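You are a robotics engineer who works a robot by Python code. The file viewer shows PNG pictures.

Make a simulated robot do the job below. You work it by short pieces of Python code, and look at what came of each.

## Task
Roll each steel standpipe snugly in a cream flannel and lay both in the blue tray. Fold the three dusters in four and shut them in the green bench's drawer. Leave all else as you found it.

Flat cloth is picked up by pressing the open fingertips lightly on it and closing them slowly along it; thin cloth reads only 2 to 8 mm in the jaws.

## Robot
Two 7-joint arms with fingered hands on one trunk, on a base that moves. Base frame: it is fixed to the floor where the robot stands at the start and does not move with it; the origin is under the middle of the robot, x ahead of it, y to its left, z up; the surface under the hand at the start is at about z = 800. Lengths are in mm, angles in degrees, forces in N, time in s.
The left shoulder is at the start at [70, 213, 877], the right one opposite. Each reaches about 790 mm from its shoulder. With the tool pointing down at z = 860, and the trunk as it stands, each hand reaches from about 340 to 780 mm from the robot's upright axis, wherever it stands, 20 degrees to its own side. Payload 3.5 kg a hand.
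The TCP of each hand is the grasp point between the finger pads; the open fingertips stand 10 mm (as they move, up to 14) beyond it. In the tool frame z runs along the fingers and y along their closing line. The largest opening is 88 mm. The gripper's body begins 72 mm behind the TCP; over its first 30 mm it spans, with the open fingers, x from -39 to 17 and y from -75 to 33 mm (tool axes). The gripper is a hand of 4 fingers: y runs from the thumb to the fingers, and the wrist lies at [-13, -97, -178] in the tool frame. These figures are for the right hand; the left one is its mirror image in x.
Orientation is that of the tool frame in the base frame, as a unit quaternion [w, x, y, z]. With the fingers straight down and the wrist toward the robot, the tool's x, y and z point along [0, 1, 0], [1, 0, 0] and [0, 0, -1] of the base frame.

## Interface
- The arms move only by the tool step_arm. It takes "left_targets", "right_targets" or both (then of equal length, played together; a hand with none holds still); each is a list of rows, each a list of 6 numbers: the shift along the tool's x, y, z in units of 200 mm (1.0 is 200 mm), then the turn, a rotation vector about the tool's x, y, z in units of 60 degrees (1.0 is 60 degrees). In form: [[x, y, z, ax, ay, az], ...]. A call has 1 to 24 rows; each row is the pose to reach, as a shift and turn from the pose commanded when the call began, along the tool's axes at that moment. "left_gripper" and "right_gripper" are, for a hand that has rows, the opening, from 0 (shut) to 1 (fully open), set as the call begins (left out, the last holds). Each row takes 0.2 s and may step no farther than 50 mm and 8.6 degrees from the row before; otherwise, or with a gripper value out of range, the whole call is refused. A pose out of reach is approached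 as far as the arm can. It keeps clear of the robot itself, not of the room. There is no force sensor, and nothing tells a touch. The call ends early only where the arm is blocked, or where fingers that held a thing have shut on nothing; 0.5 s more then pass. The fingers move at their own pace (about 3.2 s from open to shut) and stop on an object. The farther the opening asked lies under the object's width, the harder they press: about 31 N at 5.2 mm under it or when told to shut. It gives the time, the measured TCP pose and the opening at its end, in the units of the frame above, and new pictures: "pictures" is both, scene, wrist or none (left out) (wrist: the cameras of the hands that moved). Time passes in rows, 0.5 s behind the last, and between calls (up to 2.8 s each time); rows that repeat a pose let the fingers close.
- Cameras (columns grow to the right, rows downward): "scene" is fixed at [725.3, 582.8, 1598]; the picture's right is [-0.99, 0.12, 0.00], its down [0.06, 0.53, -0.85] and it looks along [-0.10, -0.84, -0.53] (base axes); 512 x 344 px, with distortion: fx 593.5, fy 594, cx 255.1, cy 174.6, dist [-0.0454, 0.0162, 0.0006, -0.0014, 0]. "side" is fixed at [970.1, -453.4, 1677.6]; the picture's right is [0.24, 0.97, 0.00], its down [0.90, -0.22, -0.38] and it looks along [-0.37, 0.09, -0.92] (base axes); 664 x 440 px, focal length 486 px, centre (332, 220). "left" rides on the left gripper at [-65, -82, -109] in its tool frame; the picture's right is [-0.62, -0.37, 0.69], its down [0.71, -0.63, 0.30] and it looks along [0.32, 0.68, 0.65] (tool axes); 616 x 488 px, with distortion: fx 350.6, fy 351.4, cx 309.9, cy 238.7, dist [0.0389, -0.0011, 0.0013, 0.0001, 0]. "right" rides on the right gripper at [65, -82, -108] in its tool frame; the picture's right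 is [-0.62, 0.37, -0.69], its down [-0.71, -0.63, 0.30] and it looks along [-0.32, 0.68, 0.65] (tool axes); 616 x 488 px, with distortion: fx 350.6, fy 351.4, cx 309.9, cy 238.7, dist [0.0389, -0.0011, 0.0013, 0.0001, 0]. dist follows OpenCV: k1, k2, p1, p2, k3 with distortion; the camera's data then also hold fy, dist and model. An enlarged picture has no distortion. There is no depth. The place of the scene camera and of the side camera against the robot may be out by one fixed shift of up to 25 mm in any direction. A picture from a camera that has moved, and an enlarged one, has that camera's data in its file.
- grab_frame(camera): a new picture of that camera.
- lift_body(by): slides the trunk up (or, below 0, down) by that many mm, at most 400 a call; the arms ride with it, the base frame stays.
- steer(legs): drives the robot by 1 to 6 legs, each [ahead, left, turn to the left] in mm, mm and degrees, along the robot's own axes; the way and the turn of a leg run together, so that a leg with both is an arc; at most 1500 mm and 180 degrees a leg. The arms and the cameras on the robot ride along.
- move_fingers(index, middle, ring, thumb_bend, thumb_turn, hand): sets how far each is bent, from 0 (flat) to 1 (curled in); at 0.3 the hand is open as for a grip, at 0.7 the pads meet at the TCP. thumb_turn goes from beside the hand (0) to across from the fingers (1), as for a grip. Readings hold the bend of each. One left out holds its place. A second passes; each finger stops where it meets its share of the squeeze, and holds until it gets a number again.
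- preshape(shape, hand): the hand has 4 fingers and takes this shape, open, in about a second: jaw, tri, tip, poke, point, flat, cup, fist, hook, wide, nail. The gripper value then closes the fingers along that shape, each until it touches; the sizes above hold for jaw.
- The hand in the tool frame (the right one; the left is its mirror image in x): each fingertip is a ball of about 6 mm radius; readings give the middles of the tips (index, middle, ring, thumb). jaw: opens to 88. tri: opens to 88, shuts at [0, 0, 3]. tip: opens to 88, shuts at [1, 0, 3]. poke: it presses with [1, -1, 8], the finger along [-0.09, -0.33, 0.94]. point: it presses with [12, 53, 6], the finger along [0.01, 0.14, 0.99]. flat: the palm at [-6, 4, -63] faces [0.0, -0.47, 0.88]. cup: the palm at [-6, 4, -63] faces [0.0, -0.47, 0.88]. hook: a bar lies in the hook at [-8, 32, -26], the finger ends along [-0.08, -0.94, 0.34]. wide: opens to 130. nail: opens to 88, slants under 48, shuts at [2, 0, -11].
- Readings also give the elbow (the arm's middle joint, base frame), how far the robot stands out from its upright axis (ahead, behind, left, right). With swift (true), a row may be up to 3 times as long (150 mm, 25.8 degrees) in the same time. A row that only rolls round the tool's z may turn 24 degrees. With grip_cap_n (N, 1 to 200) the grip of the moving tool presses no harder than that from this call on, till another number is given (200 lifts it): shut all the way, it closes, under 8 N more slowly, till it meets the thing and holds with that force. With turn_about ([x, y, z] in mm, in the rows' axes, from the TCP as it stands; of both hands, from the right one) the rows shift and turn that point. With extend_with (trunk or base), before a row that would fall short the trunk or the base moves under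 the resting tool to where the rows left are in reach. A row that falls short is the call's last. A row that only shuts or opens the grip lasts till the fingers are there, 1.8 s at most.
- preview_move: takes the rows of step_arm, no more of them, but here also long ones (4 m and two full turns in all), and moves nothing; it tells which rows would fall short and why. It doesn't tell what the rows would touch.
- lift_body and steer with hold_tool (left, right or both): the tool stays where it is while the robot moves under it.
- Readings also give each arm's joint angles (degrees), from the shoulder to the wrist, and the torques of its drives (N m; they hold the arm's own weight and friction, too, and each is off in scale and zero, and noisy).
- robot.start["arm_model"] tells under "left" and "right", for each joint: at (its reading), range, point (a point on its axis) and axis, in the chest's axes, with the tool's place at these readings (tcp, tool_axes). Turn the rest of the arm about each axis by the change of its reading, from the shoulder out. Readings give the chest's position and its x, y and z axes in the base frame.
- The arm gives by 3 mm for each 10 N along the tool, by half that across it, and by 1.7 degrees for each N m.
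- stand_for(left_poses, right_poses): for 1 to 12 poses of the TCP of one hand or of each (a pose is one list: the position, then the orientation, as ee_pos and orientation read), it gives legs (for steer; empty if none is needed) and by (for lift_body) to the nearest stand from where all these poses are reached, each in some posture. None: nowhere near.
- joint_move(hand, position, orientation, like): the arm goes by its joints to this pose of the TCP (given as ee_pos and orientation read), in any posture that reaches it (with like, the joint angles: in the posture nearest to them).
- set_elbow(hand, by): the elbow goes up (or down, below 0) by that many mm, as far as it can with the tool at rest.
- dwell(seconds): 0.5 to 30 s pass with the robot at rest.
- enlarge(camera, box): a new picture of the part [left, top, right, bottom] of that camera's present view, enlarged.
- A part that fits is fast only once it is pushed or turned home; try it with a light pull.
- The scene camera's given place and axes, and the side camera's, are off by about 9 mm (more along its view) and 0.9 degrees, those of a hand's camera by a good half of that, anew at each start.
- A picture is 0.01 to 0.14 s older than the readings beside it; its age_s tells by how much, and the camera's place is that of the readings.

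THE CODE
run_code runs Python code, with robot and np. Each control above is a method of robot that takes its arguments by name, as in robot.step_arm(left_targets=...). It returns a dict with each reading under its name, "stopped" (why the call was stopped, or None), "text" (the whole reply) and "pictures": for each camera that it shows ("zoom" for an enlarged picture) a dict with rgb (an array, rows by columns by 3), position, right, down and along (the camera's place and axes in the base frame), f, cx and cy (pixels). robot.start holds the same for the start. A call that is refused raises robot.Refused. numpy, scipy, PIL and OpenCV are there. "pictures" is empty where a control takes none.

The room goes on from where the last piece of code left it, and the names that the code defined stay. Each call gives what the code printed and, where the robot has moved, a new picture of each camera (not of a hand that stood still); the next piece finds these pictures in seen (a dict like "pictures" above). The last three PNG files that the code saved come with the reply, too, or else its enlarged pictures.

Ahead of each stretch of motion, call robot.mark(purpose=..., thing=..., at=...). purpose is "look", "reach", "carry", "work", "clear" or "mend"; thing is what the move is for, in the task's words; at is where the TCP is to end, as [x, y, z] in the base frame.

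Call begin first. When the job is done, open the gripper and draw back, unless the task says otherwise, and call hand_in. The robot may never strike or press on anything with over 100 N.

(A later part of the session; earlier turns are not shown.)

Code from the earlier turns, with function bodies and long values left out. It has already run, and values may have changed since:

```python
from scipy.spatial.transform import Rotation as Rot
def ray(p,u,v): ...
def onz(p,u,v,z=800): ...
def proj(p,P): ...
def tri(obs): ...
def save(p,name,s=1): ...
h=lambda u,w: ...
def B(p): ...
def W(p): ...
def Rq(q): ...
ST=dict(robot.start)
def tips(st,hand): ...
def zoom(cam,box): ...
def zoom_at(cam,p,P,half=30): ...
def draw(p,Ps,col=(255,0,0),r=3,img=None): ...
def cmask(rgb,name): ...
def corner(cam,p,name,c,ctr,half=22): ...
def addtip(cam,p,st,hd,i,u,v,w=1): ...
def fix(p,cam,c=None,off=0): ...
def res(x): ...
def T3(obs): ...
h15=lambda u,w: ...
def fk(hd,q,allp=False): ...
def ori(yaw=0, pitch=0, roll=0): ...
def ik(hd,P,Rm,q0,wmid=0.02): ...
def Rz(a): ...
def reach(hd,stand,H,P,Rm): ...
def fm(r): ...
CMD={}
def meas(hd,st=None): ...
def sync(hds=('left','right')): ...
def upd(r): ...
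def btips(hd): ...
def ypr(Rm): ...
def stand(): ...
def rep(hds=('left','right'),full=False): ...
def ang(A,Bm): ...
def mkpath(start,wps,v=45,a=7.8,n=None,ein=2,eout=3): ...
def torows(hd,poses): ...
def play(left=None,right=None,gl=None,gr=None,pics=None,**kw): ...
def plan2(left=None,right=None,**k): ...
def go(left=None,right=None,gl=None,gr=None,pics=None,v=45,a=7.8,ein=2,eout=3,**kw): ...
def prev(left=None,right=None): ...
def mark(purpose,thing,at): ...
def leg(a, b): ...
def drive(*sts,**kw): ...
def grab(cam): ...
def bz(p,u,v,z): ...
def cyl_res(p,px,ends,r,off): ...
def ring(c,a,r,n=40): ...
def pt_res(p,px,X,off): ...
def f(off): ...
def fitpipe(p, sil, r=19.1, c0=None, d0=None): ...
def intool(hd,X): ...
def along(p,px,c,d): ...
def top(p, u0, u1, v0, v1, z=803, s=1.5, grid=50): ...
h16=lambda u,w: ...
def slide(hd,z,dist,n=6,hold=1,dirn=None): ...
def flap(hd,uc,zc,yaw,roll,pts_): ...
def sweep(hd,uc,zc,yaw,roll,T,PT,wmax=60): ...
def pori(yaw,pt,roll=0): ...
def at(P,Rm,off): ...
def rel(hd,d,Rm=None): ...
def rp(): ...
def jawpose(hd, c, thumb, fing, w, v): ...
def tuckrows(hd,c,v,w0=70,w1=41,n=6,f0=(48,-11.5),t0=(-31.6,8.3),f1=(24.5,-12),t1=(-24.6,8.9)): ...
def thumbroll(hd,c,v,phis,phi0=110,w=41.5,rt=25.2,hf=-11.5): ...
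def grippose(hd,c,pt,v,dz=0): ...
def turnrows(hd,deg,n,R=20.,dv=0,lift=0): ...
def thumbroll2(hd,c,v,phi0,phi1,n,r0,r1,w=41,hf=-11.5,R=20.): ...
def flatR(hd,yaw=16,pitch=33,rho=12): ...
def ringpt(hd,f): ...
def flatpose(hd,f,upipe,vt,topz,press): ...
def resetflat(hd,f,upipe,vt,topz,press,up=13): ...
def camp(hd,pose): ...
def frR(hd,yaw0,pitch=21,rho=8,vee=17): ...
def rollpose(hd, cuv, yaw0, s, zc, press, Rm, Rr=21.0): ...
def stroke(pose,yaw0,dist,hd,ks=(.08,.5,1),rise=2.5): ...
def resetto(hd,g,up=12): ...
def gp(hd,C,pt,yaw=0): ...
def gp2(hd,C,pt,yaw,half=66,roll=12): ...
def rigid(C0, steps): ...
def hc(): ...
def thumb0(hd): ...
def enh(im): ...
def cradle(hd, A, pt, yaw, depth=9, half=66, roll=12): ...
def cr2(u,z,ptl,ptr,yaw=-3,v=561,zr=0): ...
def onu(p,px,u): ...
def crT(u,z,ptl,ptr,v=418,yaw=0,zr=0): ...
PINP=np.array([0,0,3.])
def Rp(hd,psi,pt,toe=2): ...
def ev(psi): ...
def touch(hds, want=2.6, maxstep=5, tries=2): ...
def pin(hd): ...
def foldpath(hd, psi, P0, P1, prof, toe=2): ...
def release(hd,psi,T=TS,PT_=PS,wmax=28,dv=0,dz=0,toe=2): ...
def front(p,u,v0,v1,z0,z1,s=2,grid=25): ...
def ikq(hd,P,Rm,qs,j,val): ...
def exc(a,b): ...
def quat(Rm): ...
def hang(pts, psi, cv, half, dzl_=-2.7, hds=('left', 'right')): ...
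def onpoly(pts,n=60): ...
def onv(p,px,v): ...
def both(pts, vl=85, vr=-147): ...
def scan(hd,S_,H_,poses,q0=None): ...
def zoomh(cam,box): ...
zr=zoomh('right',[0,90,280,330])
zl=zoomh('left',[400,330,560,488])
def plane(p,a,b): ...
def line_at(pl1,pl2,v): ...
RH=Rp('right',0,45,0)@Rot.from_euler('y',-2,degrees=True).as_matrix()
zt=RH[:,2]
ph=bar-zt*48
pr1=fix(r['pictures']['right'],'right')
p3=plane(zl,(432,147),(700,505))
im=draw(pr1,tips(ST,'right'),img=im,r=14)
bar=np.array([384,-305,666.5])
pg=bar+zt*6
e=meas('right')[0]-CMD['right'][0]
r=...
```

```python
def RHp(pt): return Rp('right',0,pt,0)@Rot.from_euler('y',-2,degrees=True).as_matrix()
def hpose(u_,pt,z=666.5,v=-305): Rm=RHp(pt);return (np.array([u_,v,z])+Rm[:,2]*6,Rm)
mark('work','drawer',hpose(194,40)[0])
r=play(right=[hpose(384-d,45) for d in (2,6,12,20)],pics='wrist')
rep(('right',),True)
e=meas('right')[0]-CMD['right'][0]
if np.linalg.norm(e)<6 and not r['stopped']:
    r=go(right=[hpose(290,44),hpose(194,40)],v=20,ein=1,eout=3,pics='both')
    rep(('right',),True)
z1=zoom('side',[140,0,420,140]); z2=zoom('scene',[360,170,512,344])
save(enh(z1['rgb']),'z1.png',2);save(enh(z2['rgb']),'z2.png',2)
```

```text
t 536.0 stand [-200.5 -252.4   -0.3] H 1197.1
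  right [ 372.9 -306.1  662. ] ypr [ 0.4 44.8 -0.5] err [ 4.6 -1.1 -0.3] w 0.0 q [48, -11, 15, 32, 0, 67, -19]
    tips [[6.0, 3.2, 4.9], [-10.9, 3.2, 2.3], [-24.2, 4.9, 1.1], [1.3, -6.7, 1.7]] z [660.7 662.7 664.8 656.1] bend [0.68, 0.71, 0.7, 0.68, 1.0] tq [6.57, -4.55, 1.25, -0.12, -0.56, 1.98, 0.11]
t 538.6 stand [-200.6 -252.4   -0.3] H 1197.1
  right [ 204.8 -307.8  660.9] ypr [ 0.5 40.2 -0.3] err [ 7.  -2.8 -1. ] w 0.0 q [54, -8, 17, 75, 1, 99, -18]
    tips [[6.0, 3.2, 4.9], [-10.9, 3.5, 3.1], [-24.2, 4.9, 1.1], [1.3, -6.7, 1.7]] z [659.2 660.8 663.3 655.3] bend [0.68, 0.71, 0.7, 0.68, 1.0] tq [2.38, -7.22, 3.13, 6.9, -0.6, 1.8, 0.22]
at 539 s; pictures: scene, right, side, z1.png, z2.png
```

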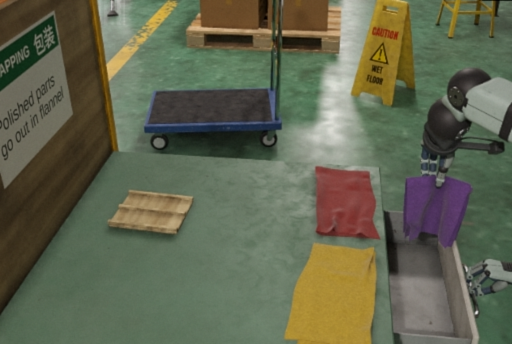

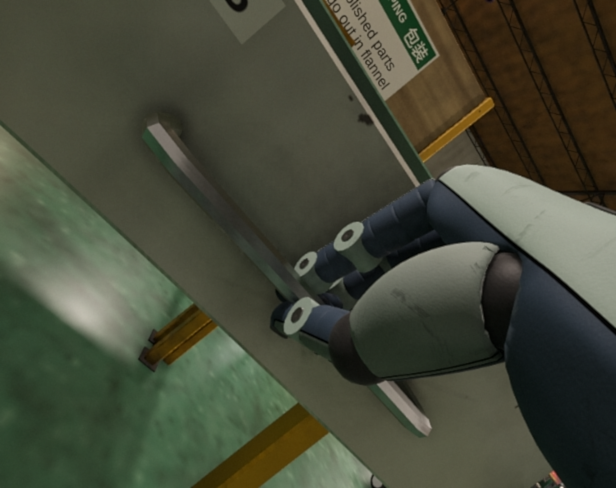

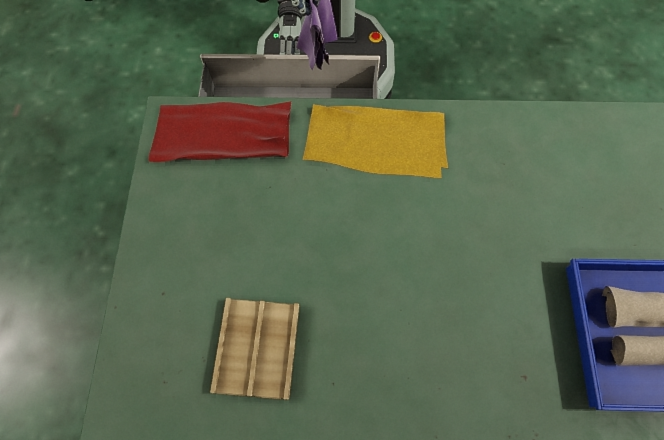

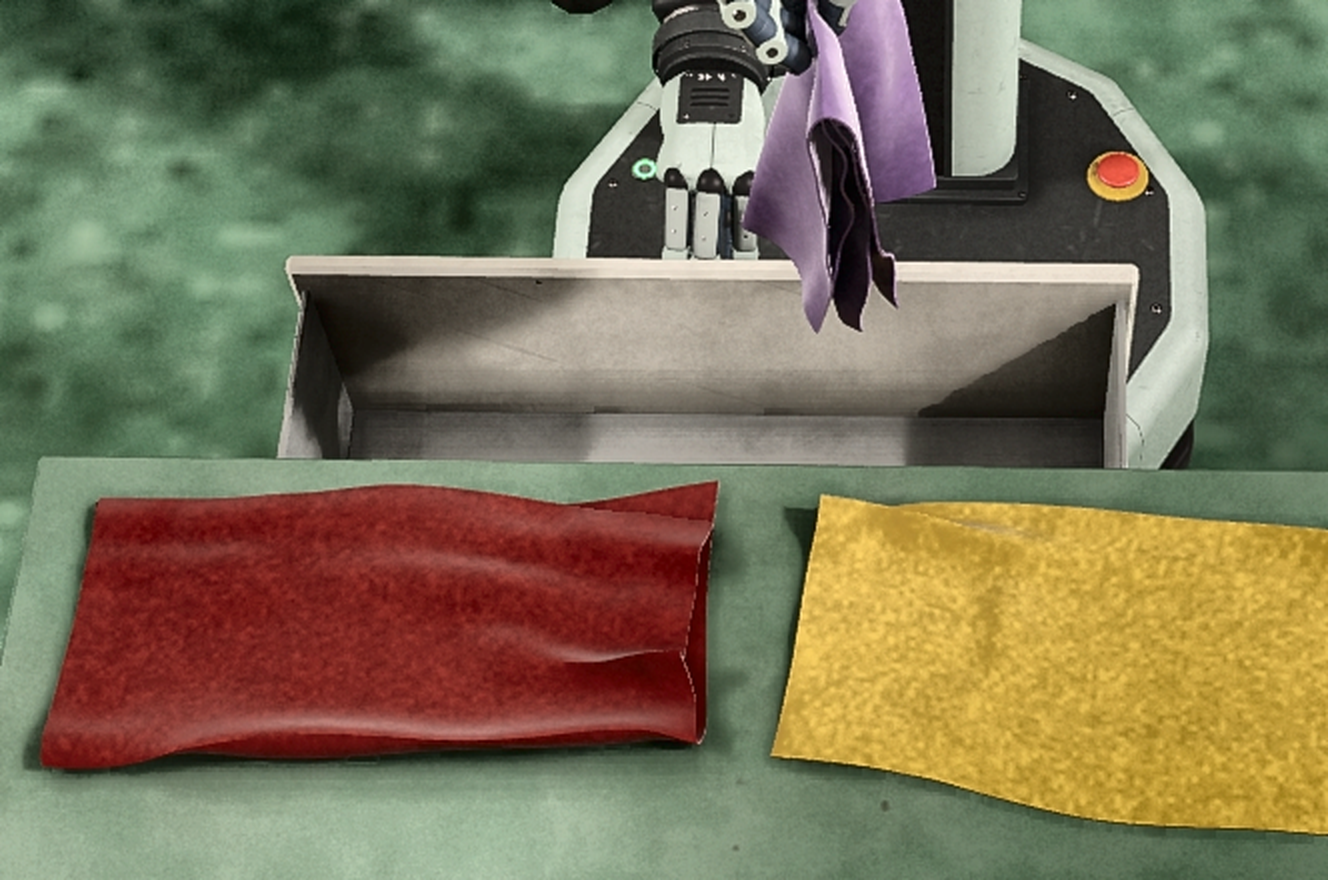

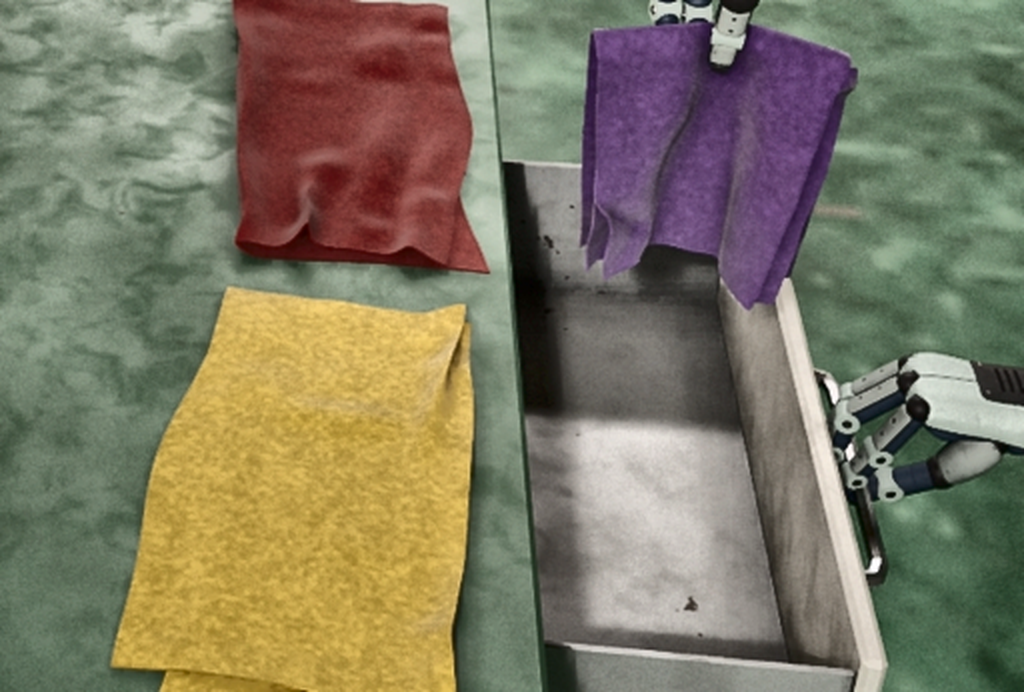

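```python
print('floor-front-left',T3([(z1,*h(1105,421)),(z2,*h(783,652))]))
print('top front left outer',T3([(z1,*h(1138,266)),(z2,*h(886,665))]))
print('side top left/front',T3([(z1,*h(1122,303)),(z2,*h(855,672))]))
for z in (620,625,630): print(z,[bz(z1,*h(*p),z) for p in [(353,410),(720,414),(1105,421)]],[bz(z2,*h(*p),z) for p in [(720,303),(570,293),(780,615)]])
for z in (720,725,730): print(z,[bz(z1,*h(*p),z) for p in [(306,293),(283,455),(1120,303),(1122,465)]],[bz(z2,*h(*p),z) for p in [(505,162),(550,645),(850,670)]])
pl1=grab('left');save(enh(pl1['rgb']),'w.png',2)
```

```text
floor-front-left (array([ 292.1, -107.3,  711.2]), [15.3, 15.3])
top front left outer (array([239.8, -87.5, 744. ]), [0.5, 0.5])
side top left/front (array([250.5, -94.7, 729.3]), [0.1, 0.1])
620 [array([ 239.3, -515.9,  620. ]), array([ 238.8, -310.2,  620. ]), array([240.2, -94.8, 620. ])] [array([ 247.3, -518. ,  620. ]), array([ 345. , -514.8,  620. ]), array([ 247.3, -238.1,  620. ])]
625 [array([ 243.1, -514.4,  625. ]), array([ 242.6, -309.7,  625. ]), array([244.1, -95.2, 625. ])] [array([ 248.8, -511.5,  625. ]), array([ 346.1, -508.4,  625. ]), array([ 248.8, -233.1,  625. ])]
630 [array([ 247. , -512.9,  630. ]), array([ 246.5, -309.1,  630. ]), array([247.9, -95.7, 630. ])] [array([ 250.4, -505. ,  630. ]), array([ 347.1, -501.9,  630. ]), array([ 250.4, -228. ,  630. ])]
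720 [array([ 242.6, -517.6,  720. ]), array([ 344.4, -517.4,  720. ]), array([242.5, -94.8, 720. ]), array([343.9, -95.8, 720. ])] [array([ 398.9, -517.2,  720. ]), array([ 394.6, -100.6,  720. ]), array([ 249.6, -104.7,  720. ])]
725 [array([ 246.9, -515.9,  725. ]), array([ 348.1, -515.7,  725. ]), array([246.8, -95.3, 725. ]), array([347.6, -96.3, 725. ])] [array([ 399.8, -510. ,  725. ]), array([395.5, -95.8, 725. ]), array([251.3, -99.9, 725. ])]
730 [array([ 251.1, -514.2,  730. ]), array([ 351.8, -514. ,  730. ]), array([251. , -95.8, 730. ]), array([351.3, -96.8, 730. ])] [array([ 400.7, -502.8,  730. ]), array([396.4, -90.9, 730. ]), array([253., -95., 730.])]
at 539 s; pictures: w.png
```

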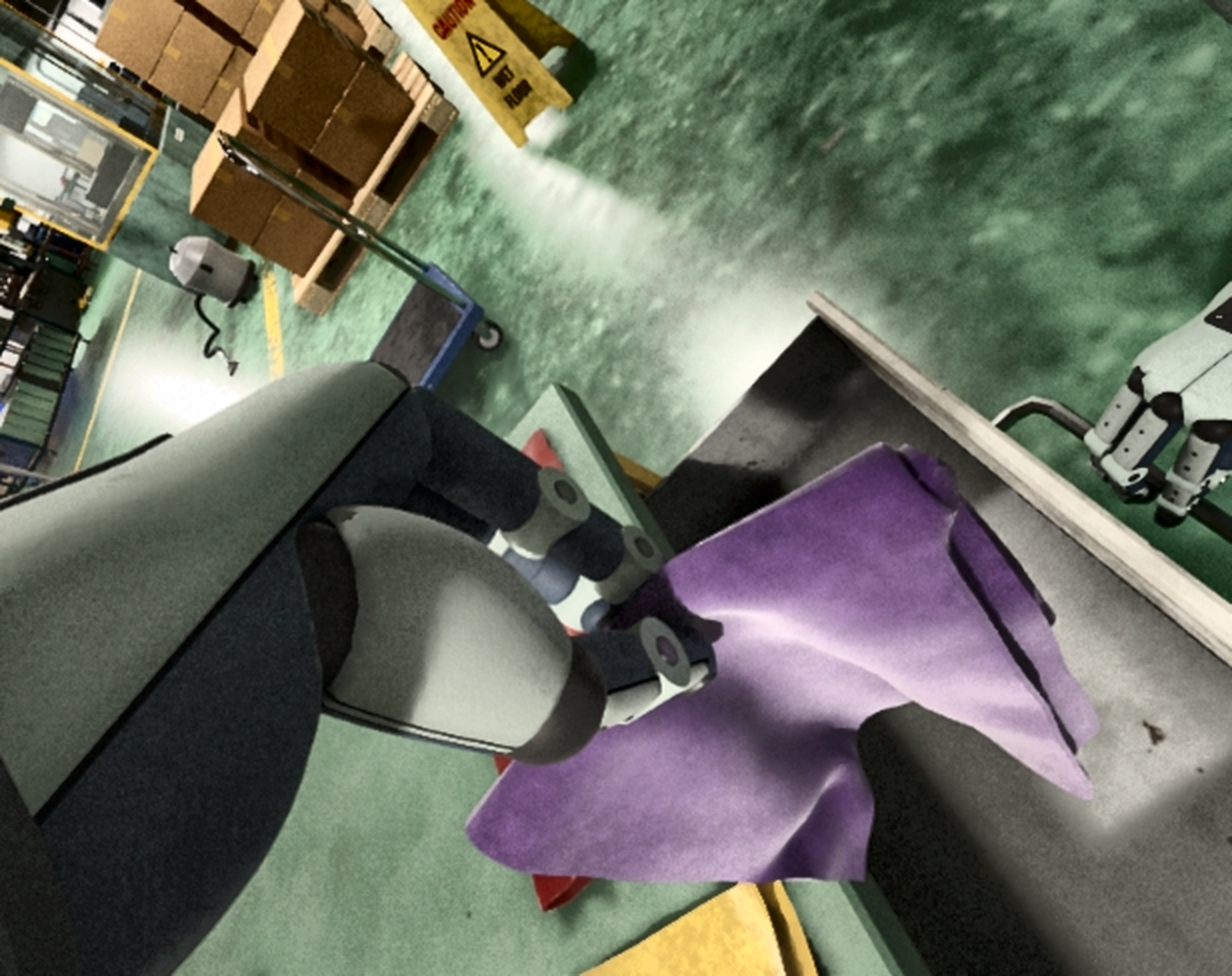

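```python
o=scan('right',stand(),1197,[hpose(u_,pt,v=-307) for u_,pt in ((194,40),(160,36),(130,32),(100,28),(80,26))],ST['right_joint angles'])
print(o)
mark('work','drawer',hpose(110,30)[0])
p0=meas('right')[0]
r=play(right=[hpose(194-d,40-d*.1,v=-307) for d in (3,8,14)])
rep(('right',),True);print('moved',meas('right')[0]-p0)
```

```text
[([53, -8, 22, 73, 18, 98, -5], 0.0, 15), ([52, -5, 27, 80, 25, 101, -2], 0.0, 14), ([52, -4, 29, 85, 26, 103, -4], 0.0, 12), ([51, -2, 31, 90, 26, 104, -6], 0.0, 11), ([49, -1, 32, 92, 25, 106, -7], 0.0, 9)]
t 539.7 stand [-200.5 -252.3   -0.3] H 1197.1
  right [ 190.  -308.3  660.5] ypr [-0.1 38.7 -0.1] err [ 6.2 -1.3 -1.3] w 0.0 q [54, -8, 18, 77, 1, 100, -18]
    tips [[6.0, 3.2, 4.9], [-10.9, 3.5, 3.1], [-23.9, 5.6, 0.5], [1.3, -6.7, 1.7]] z [658.7 660.3 663.7 655. ] bend [0.68, 0.71, 0.7, 0.68, 1.0] tq [2.59, -4.33, 2.39, 6.31, -0.43, 1.84, 0.17]
moved [-14.9  -0.5  -0.4]
at 540 s; pictures: scene, right, side
```

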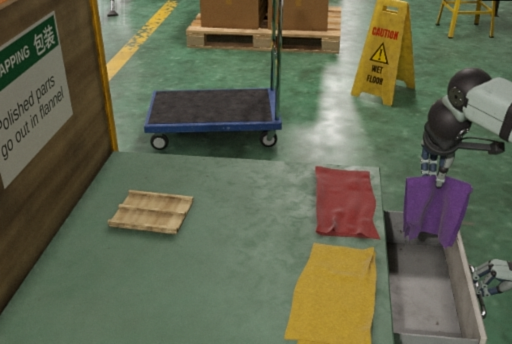

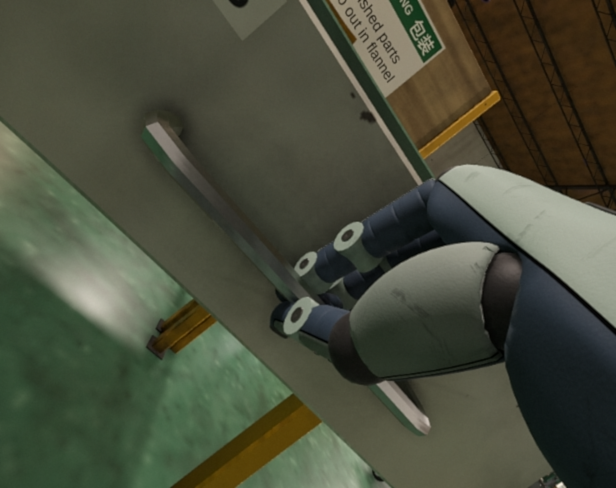

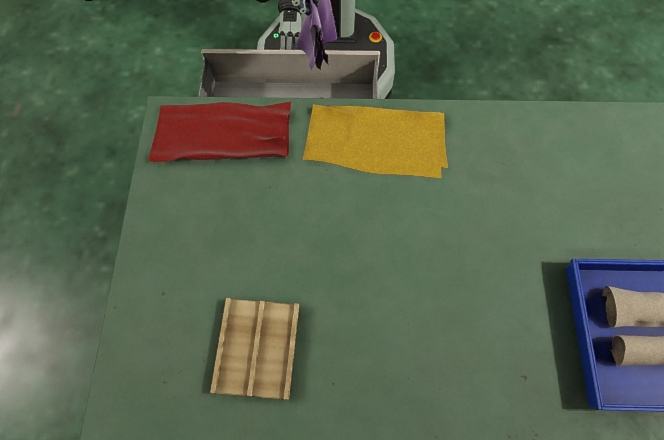

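```python
def laypts(hd,u_,v0,zf=627,Lh=128,ptend=22):
    sg=1 if hd=='left' else -1;psi=-90*sg
    prof=[(0,Lh+35,0),(3,Lh+8,2),(18,Lh-14,6),(50,Lh-44,12),(90,Lh-82,18),(122,22,ptend-1),(140,13,ptend)]
    return [(np.array([u_,v0+sg*d,zf+z_])-Rp(hd,psi,pt,0)@PINP,Rp(hd,psi,pt,0)) for d,z_,pt in prof]
for H_ in (1197,1120):
  for S_ in [stand(),(-140,-300,0),(-70,-270,0),(-70,-310,0)]:
    print(H_,np.round(S_))
    for hd,v0 in (('left',-500),('left',-372),('right',-111),('right',-240)):
        o=scan(hd,S_,H_,laypts(hd,310,v0));print('   ',hd,v0,[(e_,m) for q,e_,m in o],o[-1][0])
```

```text
1197 [-201. -252.   -0.]
    left -500 [(40.0, 0), (42.3, 0), (36.5, 0), (31.1, 0), (37.0, 7), (42.4, 9), (43.8, 9)] [49, -11, 64, 11, 0, -43, -122]
    left -372 [(0.0, 14), (0.0, 13), (0.0, 15), (0.0, 19), (10.3, 9), (22.1, 9), (26.7, 9)] [49, 1, 65, 11, 0, -56, -127]
    right -111 [(0.0, 8), (0.0, 6), (0.0, 9), (0.9, 10), (14.5, 9), (25.3, 9), (29.4, 9)] [49, -1, 65, 11, 0, -54, -126]
    right -240 [(0.0, 30), (0.0, 29), (0.0, 30), (0.0, 33), (6.1, 9), (22.6, 9), (29.7, 9)] [49, 11, 66, 11, 0, -65, -131]
1197 [-140 -300    0]
    left -500 [(0.0, 6), (0.0, 5), (0.0, 10), (0.0, 16), (0.0, 18), (0.4, 11), (3.3, 9)] [46, -6, 65, 11, 0, -52, -126]
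    left -372 [(0.0, 30), (0.0, 29), (0.0, 31), (0.0, 33), (0.0, 34), (0.0, 31), (0.0, 24)] [49, 13, 58, 26, -15, -56, -118]
    right -111 [(0.0, 9), (0.0, 9), (0.0, 13), (0.0, 18), (0.0, 21), (0.0, 19), (1.7, 10)] [46, -5, 65, 12, 0, -54, -126]
    right -240 [(0.0, 31), (0.0, 31), (0.0, 32), (0.0, 34), (0.0, 36), (0.0, 30), (0.0, 23)] [48, 14, 59, 25, -14, -58, -120]
1197 [ -70 -270    0]
    left -500 [(0.0, 8), (0.0, 8), (0.0, 13), (0.0, 19), (0.0, 23), (0.0, 25), (0.0, 26)] [53, 3, 44, 47, -22, -26, -108]
    left -372 [(0.0, 31), (0.0, 31), (0.0, 33), (0.0, 35), (0.0, 36), (0.0, 38), (0.0, 39)] [57, 16, 31, 54, -38, -30, -104]
    right -111 [(0.0, 20), (0.0, 23), (0.0, 26), (0.0, 30), (0.0, 31), (0.0, 32), (0.0, 34)] [56, 11, 34, 53, -33, -27, -104]
    right -240 [(0.0, 36), (0.0, 38), (0.0, 39), (0.0, 39), (0.0, 42), (0.0, 43), (0.0, 42)] [55, 24, 32, 51, -42, -38, -105]
1197 [ -70 -310    0]
    left -500 [(0.0, 16), (0.0, 17), (0.0, 20), (0.0, 25), (0.0, 28), (0.0, 29), (0.0, 30)] [55, 7, 38, 51, -28, -26, -105]
    left -372 [(0.0, 36), (0.0, 35), (0.0, 36), (0.0, 37), (0.0, 39), (0.0, 42), (0.0, 44)] [57, 21, 31, 53, -40, -33, -104]
    right -111 [(0.0, 14), (0.0, 16), (0.0, 19), (0.0, 24), (0.0, 27), (0.0, 28), (0.0, 29)] [55, 6, 39, 50, -27, -26, -105]
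    right -240 [(0.0, 32), (0.0, 35), (0.0, 36), (0.0, 37), (0.0, 39), (0.0, 41), (0.0, 43)] [57, 20, 31, 53, -40, -33, -104]
1120 [-201. -252.   -0.]
    left -500 [(25.7, 0), (24.7, 0), (14.7, 0), (2.1, 0), (2.9, 6), (5.7, 9), (6.3, 9)] [55, -11, 61, 11, 0, -52, -114]
    left -372 [(0.0, 19), (0.0, 20), (0.0, 23), (0.0, 28), (0.0, 31), (0.0, 33), (0.0, 31)] [61, 11, 51, 33, -18, -52, -104]
    right -111 [(0.0, 14), (0.0, 15), (0.0, 19), (0.0, 25), (0.0, 28), (0.0, 30), (0.0, 28)] [60, 7, 54, 30, -14, -52, -106]
    right -240 [(0.0, 34), (0.0, 34), (0.0, 36), (0.0, 38), (0.0, 41), (0.0, 32), (0.0, 26)] [59, 19, 57, 28, -14, -65, -113]
1120 [-140 -300    0]
    left -500 [(0.0, 11), (0.0, 12), (0.0, 17), (0.0, 24), (0.0, 28), (0.0, 30), (0.0, 31)] [67, 8, 42, 56, -22, -30, -100]
    left -372 [(0.0, 33), (0.0, 34), (0.0, 36), (0.0, 38), (0.0, 40), (0.0, 42), (0.0, 44)] [70, 21, 31, 59, -37, -36, -98]
    right -111 [(0.0, 13), (0.0, 15), (0.0, 19), (0.0, 26), (0.0, 30), (0.0, 31), (0.0, 33)] [68, 10, 40, 57, -24, -30, -100]
    right -240 [(0.0, 32), (0.0, 35), (0.0, 37), (0.0, 39), (0.0, 41), (0.0, 44), (0.0, 45)] [70, 22, 31, 58, -37, -38, -98]
1120 [ -70 -270    0]
    left -500 [(0.0, 10), (0.0, 12), (0.0, 17), (0.0, 25), (0.0, 30), (0.0, 32), (0.0, 33)] [69, 10, 42, 74, -19, -14, -107]
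    left -372 [(0.0, 33), (0.0, 34), (0.0, 37), (0.0, 39), (0.0, 40), (0.0, 42), (0.0, 44)] [75, 21, 24, 80, -36, -21, -106]
    right -111 [(0.0, 20), (0.0, 26), (0.0, 30), (0.0, 34), (0.0, 36), (0.0, 38), (0.0, 39)] [73, 16, 30, 78, -31, -17, -105]
    right -240 [(0.0, 35), (0.0, 38), (0.0, 39), (0.0, 43), (0.0, 45), (0.0, 45), (0.0, 43)] [76, 29, 21, 78, -41, -29, -108]
1120 [ -70 -310    0]
    left -500 [(0.0, 18), (0.0, 20), (0.0, 24), (0.0, 30), (0.0, 34), (0.0, 35), (0.0, 36)] [72, 13, 35, 77, -26, -15, -105]
    left -372 [(0.0, 39), (0.0, 39), (0.0, 41), (0.0, 42), (0.0, 43), (0.0, 46), (0.0, 45)] [76, 25, 22, 79, -39, -25, -107]
    right -111 [(0.0, 16), (0.0, 19), (0.0, 23), (0.0, 30), (0.0, 33), (0.0, 35), (0.0, 36)] [71, 13, 36, 76, -25, -15, -106]
    right -240 [(0.0, 31), (0.0, 39), (0.0, 40), (0.0, 41), (0.0, 42), (0.0, 45), (0.0, 45)] [76, 24, 22, 79, -39, -24, -106]
at 540 s; pictures: none, as the robot has not moved
```

```python
mark('work','drawer',hpose(152,35)[0])
uc=180
for k in range(2):
    p0=meas('right')[0]
    r=play(right=[hpose(uc-d,38.6-(180-uc+d)*.12,v=-307.5) for d in (5,11,14)]);uc-=14
    e=meas('right')[0]-CMD['right'][0]
    print('moved',meas('right')[0]-p0,'err',e,ST['right_bend'])
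    if e[0]>9 or r['stopped']: break
rep(('right',),True)
z1=zoom('side',[160,0,420,140])
save(enh(z1['rgb']),'z1.png',2)
```

```text
moved [-13.3  -0.2  -0.2] err [ 7.1 -1.  -1.4] [0.68, 0.71, 0.7, 0.68, 1.0]
moved [-14.6  -0.   -0.1] err [ 6.6 -1.  -1.4] [0.68, 0.71, 0.7, 0.68, 1.0]
t 541.4 stand [-200.5 -252.4   -0.3] H 1196.9
  right [ 162.1 -308.5  660.2] ypr [ 0.4 35.5 -0.4] err [ 6.6 -1.  -1.4] w 0.0 q [54, -7, 19, 82, 2, 102, -19]
    tips [[6.0, 3.2, 4.9], [-10.9, 3.5, 3.1], [-24.4, 5.4, 0.5], [1.3, -6.7, 1.7]] z [658.  659.8 663.1 654.9] bend [0.68, 0.71, 0.7, 0.68, 1.0] tq [2.14, -3.8, 2.41, 7.84, -0.23, 1.55, 0.05]
at 541 s; pictures: scene, right, side, z1.png
```

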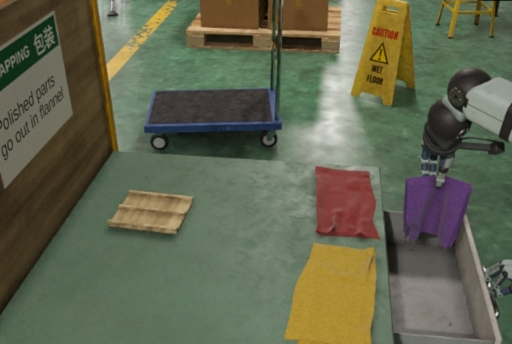

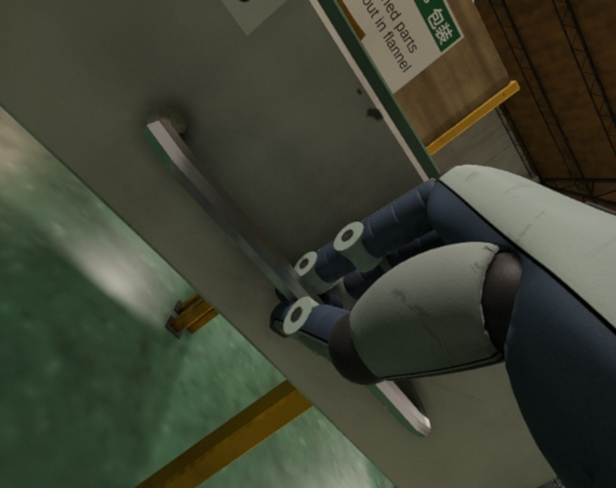

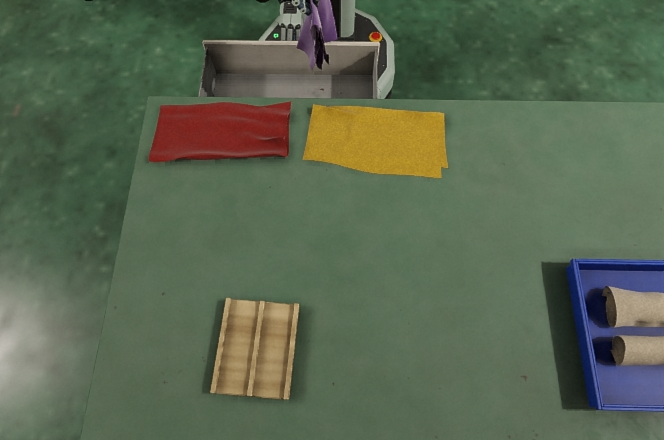

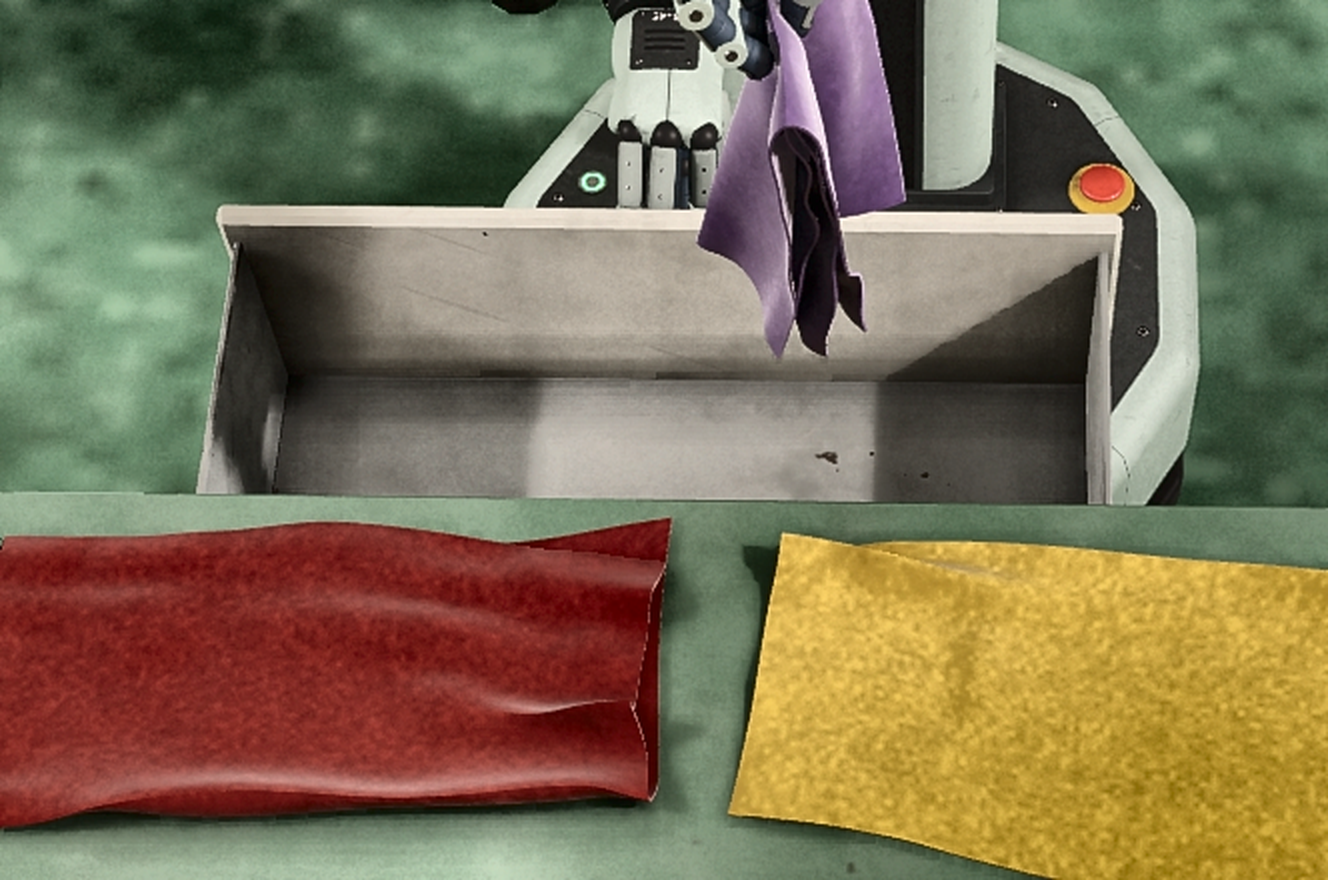

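```python
z2=zoom('scene',[380,230,512,344]);save(enh(z2['rgb']),'z2.png',2)
pm,Rm_=meas('right');zt=CMD['right'][1][:,2];Rc=CMD['right'][1]
mark('clear','drawer handle',(300,-545,930))
p1=np.array([pm[0]-1,pm[1],CMD['right'][0][2]])
r=play(right=[(p1,Rc)],gr=26)
print(ST['right_width'],ST['time'])
if ST['right_width']<22: r=play(right=[(p1,Rc)]*2);print(ST['right_width'],ST['time'])
wp=[(p1-zt*45,Rc),((135,-390,810),Rp('right',15,15,0)),((300,-545,930),Rp('right',75,0,0))]
print(scan('right',stand(),1197,wp,ST['right_joint angles']))
pl=plan2(None,wp,v=40,ein=1)
prev(None,pl['right'])
```

```text
0.2 542.1
27.4 543.1
[([55, -1, 31, 93, 24, 110, -8], 0.0, 5), ([92, 1, 19, 134, 53, 92, 30], 0.0, 10), ([43, -11, -137, 86, 0, 115, 80], 61.3, 0)]
right hand would fall short: row 9, 10, 11, 12, 13, 14, 15 (row 9: joint 2, 6 at its end (1 is at the shoulder); short by 22.0 mm and 5.0 degrees; another posture of the arm reaches the last pose; with extend_with the robot looks for a place from which the rows are in reach)
right fingertips at the last pose, as now bent (base frame): [[154.0, -584.0, 930.0], [166.0, -591.0, 930.0], [178.0, -598.0, 932.0], [138.0, -620.0, 931.0]]
at 543 s; pictures: scene, right, side, z2.png
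```

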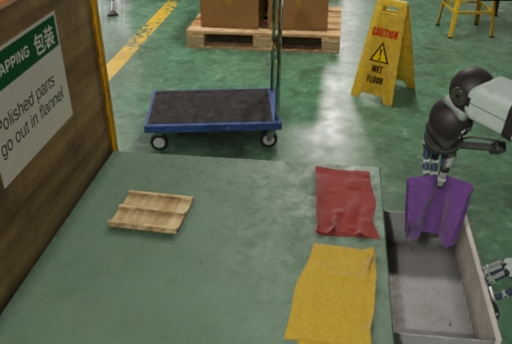

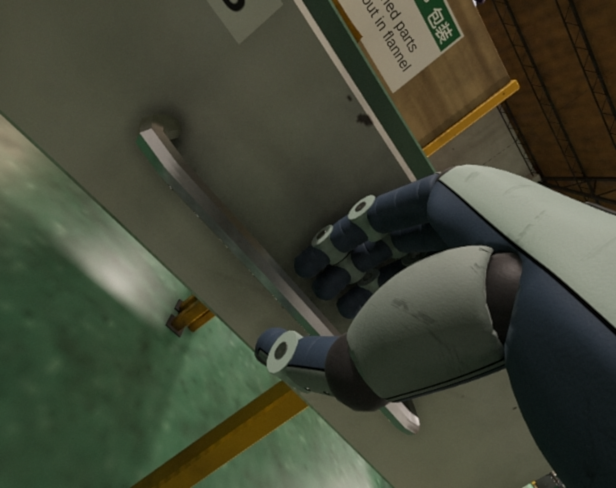

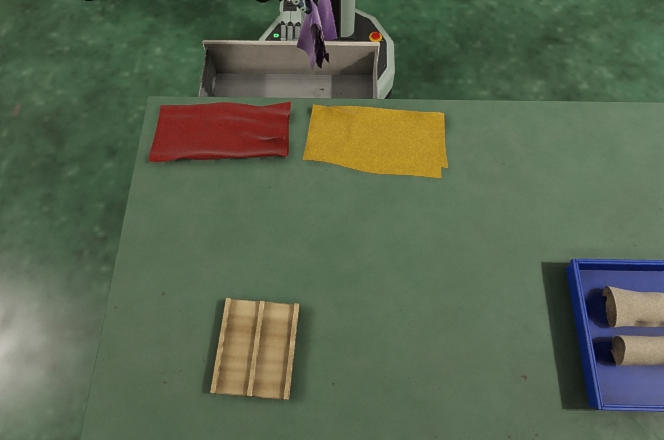

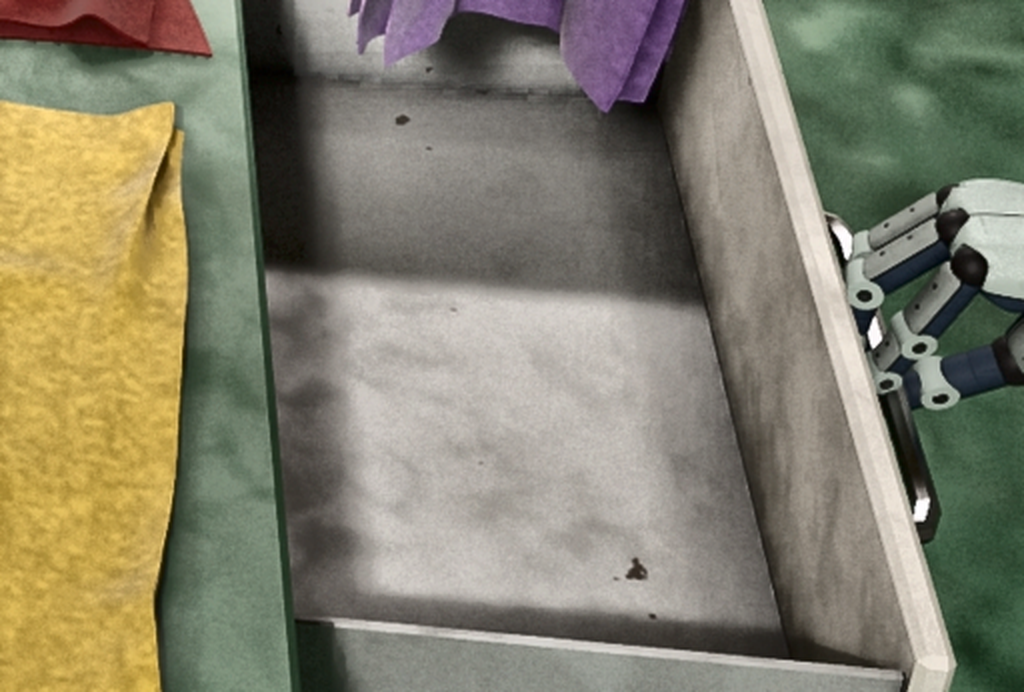

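```python
print('floor',T3([(z1,*h(826,457)),(z2,*h(637,570))]),T3([(z1,*h(871,453)),(z2,*h(653,616))]))
wp=[(p1-zt*32,Rc),((155,-335,765),Rp('right',5,18,0)),((240,-410,815),Rp('right',30,8,0)),((320,-535,915),Rp('right',70,0,0))]
print(scan('right',stand(),1197,wp,ST['right_joint angles']))
pl=plan2(None,wp,v=40,ein=1)
print([np.round(p).astype(int).tolist() for p,_ in pl['right']])
prev(None,pl['right'])
```

```text
floor (array([ 255. , -229.7,  631.3]), [1.4, 1.4]) (array([ 252.6, -206.7,  632.1]), [1.3, 1.3])
[([54, -2, 30, 90, 25, 108, -6], 0.0, 7), ([77, 12, 36, 120, 32, 91, -7], 0.0, 24), ([104, 33, 14, 117, -22, 32, -72], 0.0, 27), ([119, 35, 6, 82, -19, -40, -86], 0.0, 51)]
[[148, -309, 676], [144, -312, 711], [150, -324, 746], [158, -340, 771], [180, -359, 786], [209, -382, 798], [236, -405, 812], [255, -428, 828], [272, -451, 846], [288, -474, 864], [303, -498, 884], [312, -516, 899], [318, -529, 910], [320, -535, 915]]
every row is in reach
right fingertips at the last pose, as now bent (base frame): [[177.0, -580.0, 915.0], [189.0, -588.0, 915.0], [200.0, -596.0, 917.0], [159.0, -615.0, 916.0]]
at 543 s; pictures: scene, side
```

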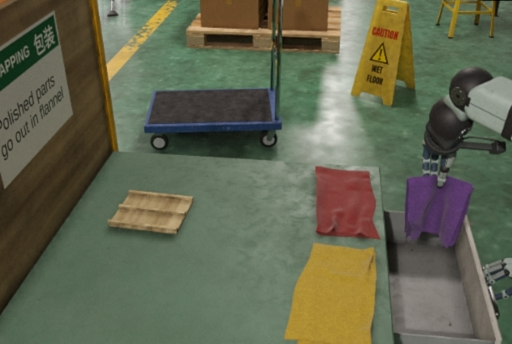

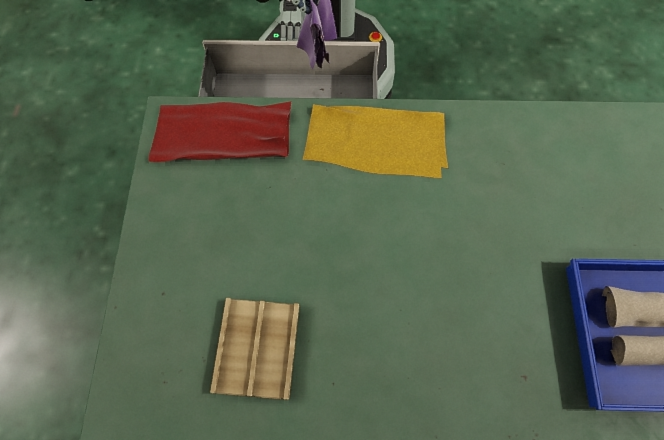

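```python
mark('clear','drawer handle',(320,-535,915))
play(None,pl['right'],grip_cap_n=16)
mark('carry','purple duster',CMD['left'][0])
drive((-60,-300,0),hold_tool='left')
rep(full=True)
z1=zoom('side',[160,0,420,140]);z2=zoom('scene',[360,170,512,344])
save(enh(z1['rgb']),'z1.png',2);save(enh(z2['rgb']),'z2.png',2)
```

```text
t 551.5 stand [ -61.6 -302.1    0. ] H 1197.1
  left [ 331.3 -248.2  984.1] ypr [-90.3   0.1  -1.9] err [0. 0. 0.] w 0.0 q [79, 41, 111, 117, 70, -10, -103]
    tips [[-5.2, 1.4, 3.0], [8.3, 0.0, 2.9], [23.6, -1.1, 1.1], [0.5, -12.9, 3.2]] z [981.3 980.9 982.2 980.9] bend [0.71, 0.72, 0.72, 0.66, 1.0] tq [12.37, 0.56, 7.03, -0.21, -1.0, -0.27, 0.01]
  right [ 461.4 -578.6  917.3] ypr [70.4 -0.3  2.1] err [0. 0. 0.] w 27.2 q [112, 13, -32, 75, -70, -21, -56]
    tips [[5.2, 19.3, 2.9], [-8.9, 19.2, 2.7], [-23.3, 19.1, -0.2], [-0.1, -19.9, 1.6]] z [914.5 914.2 916.6 915.8] bend [0.58, 0.58, 0.58, 0.57, 1.0] tq [13.63, -1.88, -0.96, -3.64, -0.74, 0.21, 0.06]
at 552 s; pictures: scene, right, side, z1.png, z2.png
```

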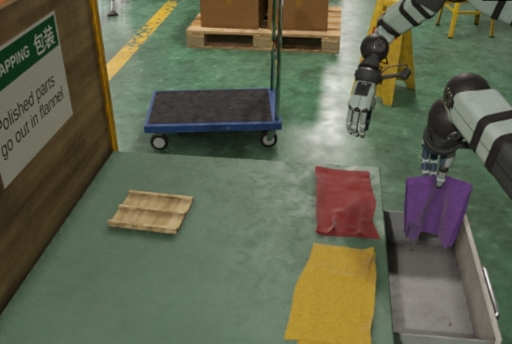

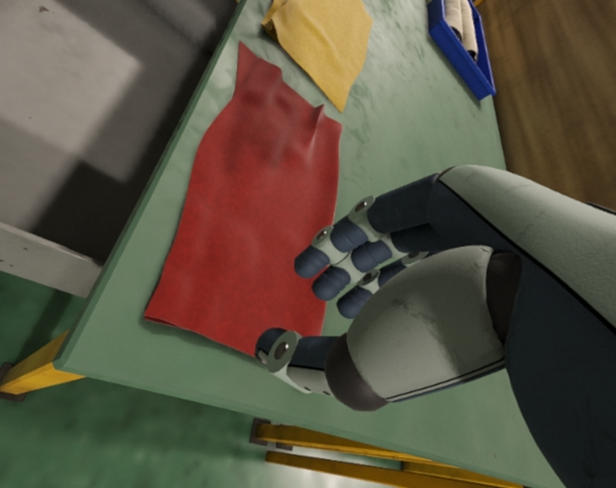

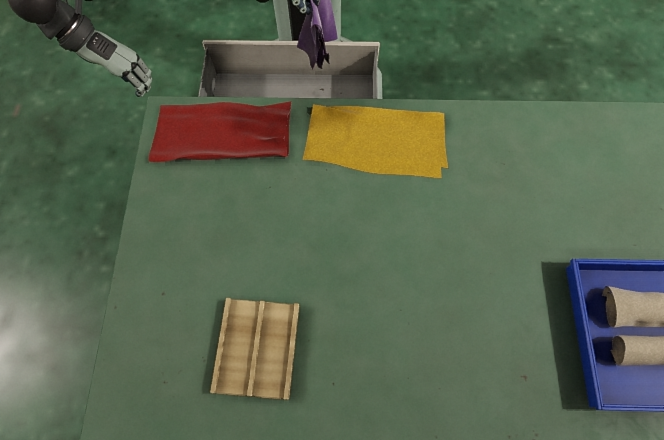

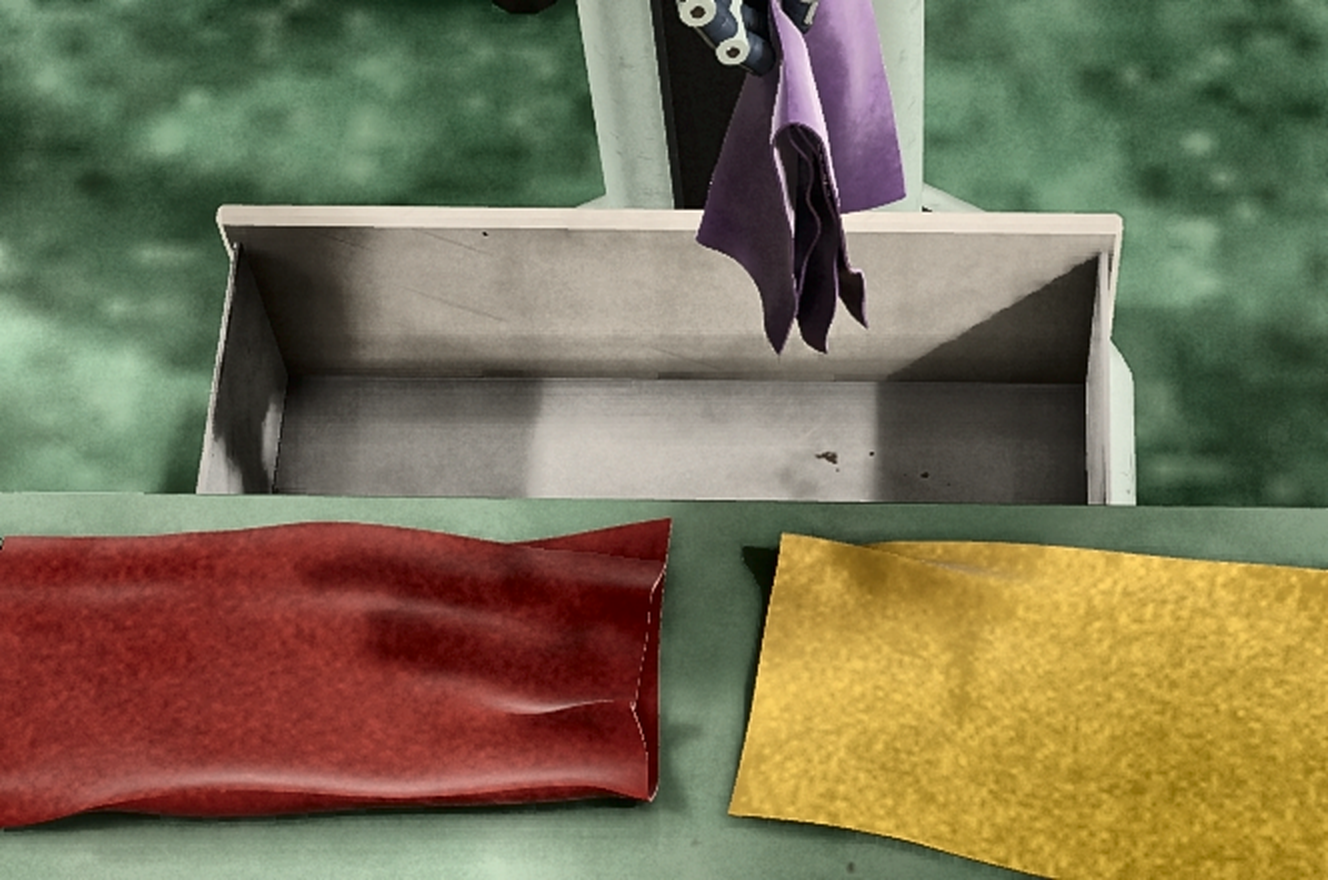

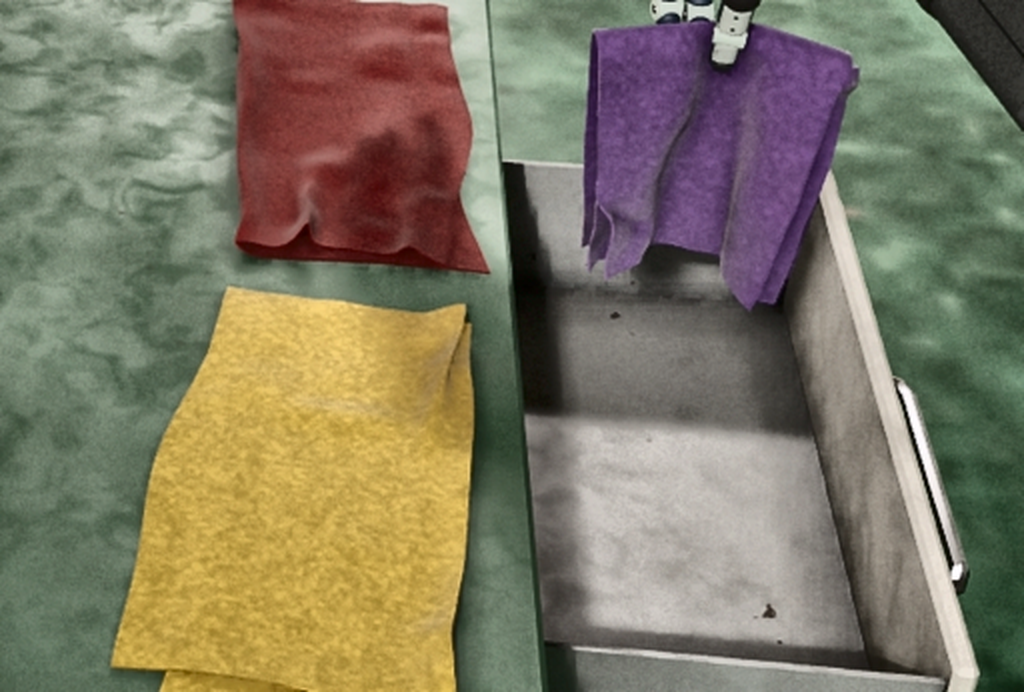

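```python
for a,b in [((826,353),(607,278)),((780,355),(590,273)),((866,328),(607,278)),((905,195),(752,310)),((697,243),(652,245))]:
    print(a,b,T3([(z1,*h(*a)),(z2,*h(*b))]))
print(pin('left'))
def lp(hd,u_,v_,hh,pt,zf,psi=None):
    sg=1 if hd=='left' else -1;Rm=Rp(hd,-90*sg if psi is None else psi,pt,0)
    return (np.array([u_,v_,zf+hh])-Rm@PINP,Rm)
ZF={'left':627.0,'right':629.8}   # pinch-centre height 0 = floor, in each hand's own reading
wp=[lp('left',322,-385,275,12,ZF['left']),lp('left',318,-452,200,22,ZF['left']),lp('left',318,-465,152,25,ZF['left'])]
print(scan('left',stand(),1197,wp,ST['left_joint angles']))
pl=plan2(wp,None,v=32,eout=4)
full=pl['left']+mkpath(pl['left'][-1],[lp('left',318,-440,110,25,ZF['left']),lp('left',318,-360,18,25,ZF['left'])],v=40)
prev(full[:24])
```

```text
(826, 353) (607, 278) (array([ 375.6, -222.7,  858.1]), [0.5, 0.5])
(780, 355) (590, 273) (array([ 378. , -239.9,  851.8]), [5.7, 5.7])
(866, 328) (607, 278) (array([ 377.5, -205.6,  872.9]), [2.4, 2.4])
(905, 195) (752, 310) (array([ 308.7, -190.6,  872.6]), [2.7, 2.7])
(697, 243) (652, 245) (array([ 337.8, -272. ,  858. ]), [15.1, 15.1])
[ 331.2 -248.2  981.1]
[([90, 23, 69, 106, 22, -4, -99], 0.0, 38), ([80, 11, 56, 90, -3, -5, -103], 0.0, 34), ([71, 7, 55, 79, -8, -10, -107], 0.0, 30)]
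every row is in reach
left fingertips at the last pose, as now bent (base frame): [[211.0, -429.0, 646.0], [225.0, -432.0, 645.0], [239.0, -434.0, 646.0], [219.0, -419.0, 640.0]]
at 552 s; pictures: scene, side
```

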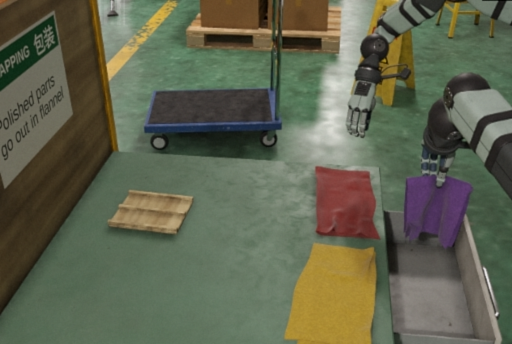

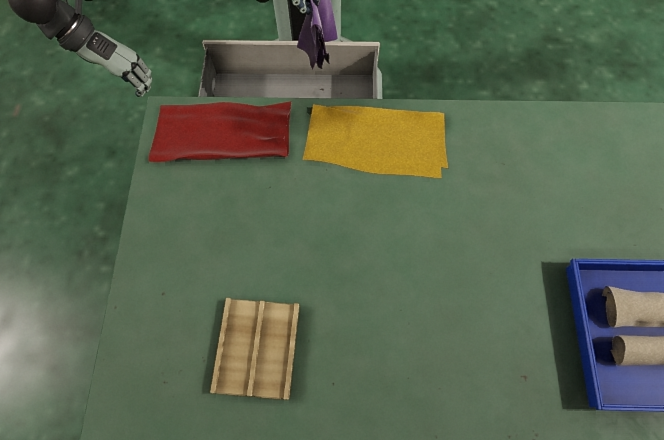

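```python
mark('carry','purple duster',(318,-362,648))
r=play(pl['left'],None,pics='wrist')
rep(('left',))
z1=zoom('side',[170,10,330,110]);z2=zoom('scene',[380,170,512,300])
save(enh(z1['rgb']),'z1.png',2);save(enh(z2['rgb']),'z2.png',2)
```

```text
t 555.7 stand [ -61.8 -302.     0. ] H 1197.7
  left [ 318.5 -464.1  782.1] ypr [-90.3  24.7  -1.8] err [ 0.4 -0.4  0.4] w 0.0 q [48, 12, 97, 79, 28, -4, -138]
at 556 s; pictures: scene, left, side, z1.png, z2.png
```

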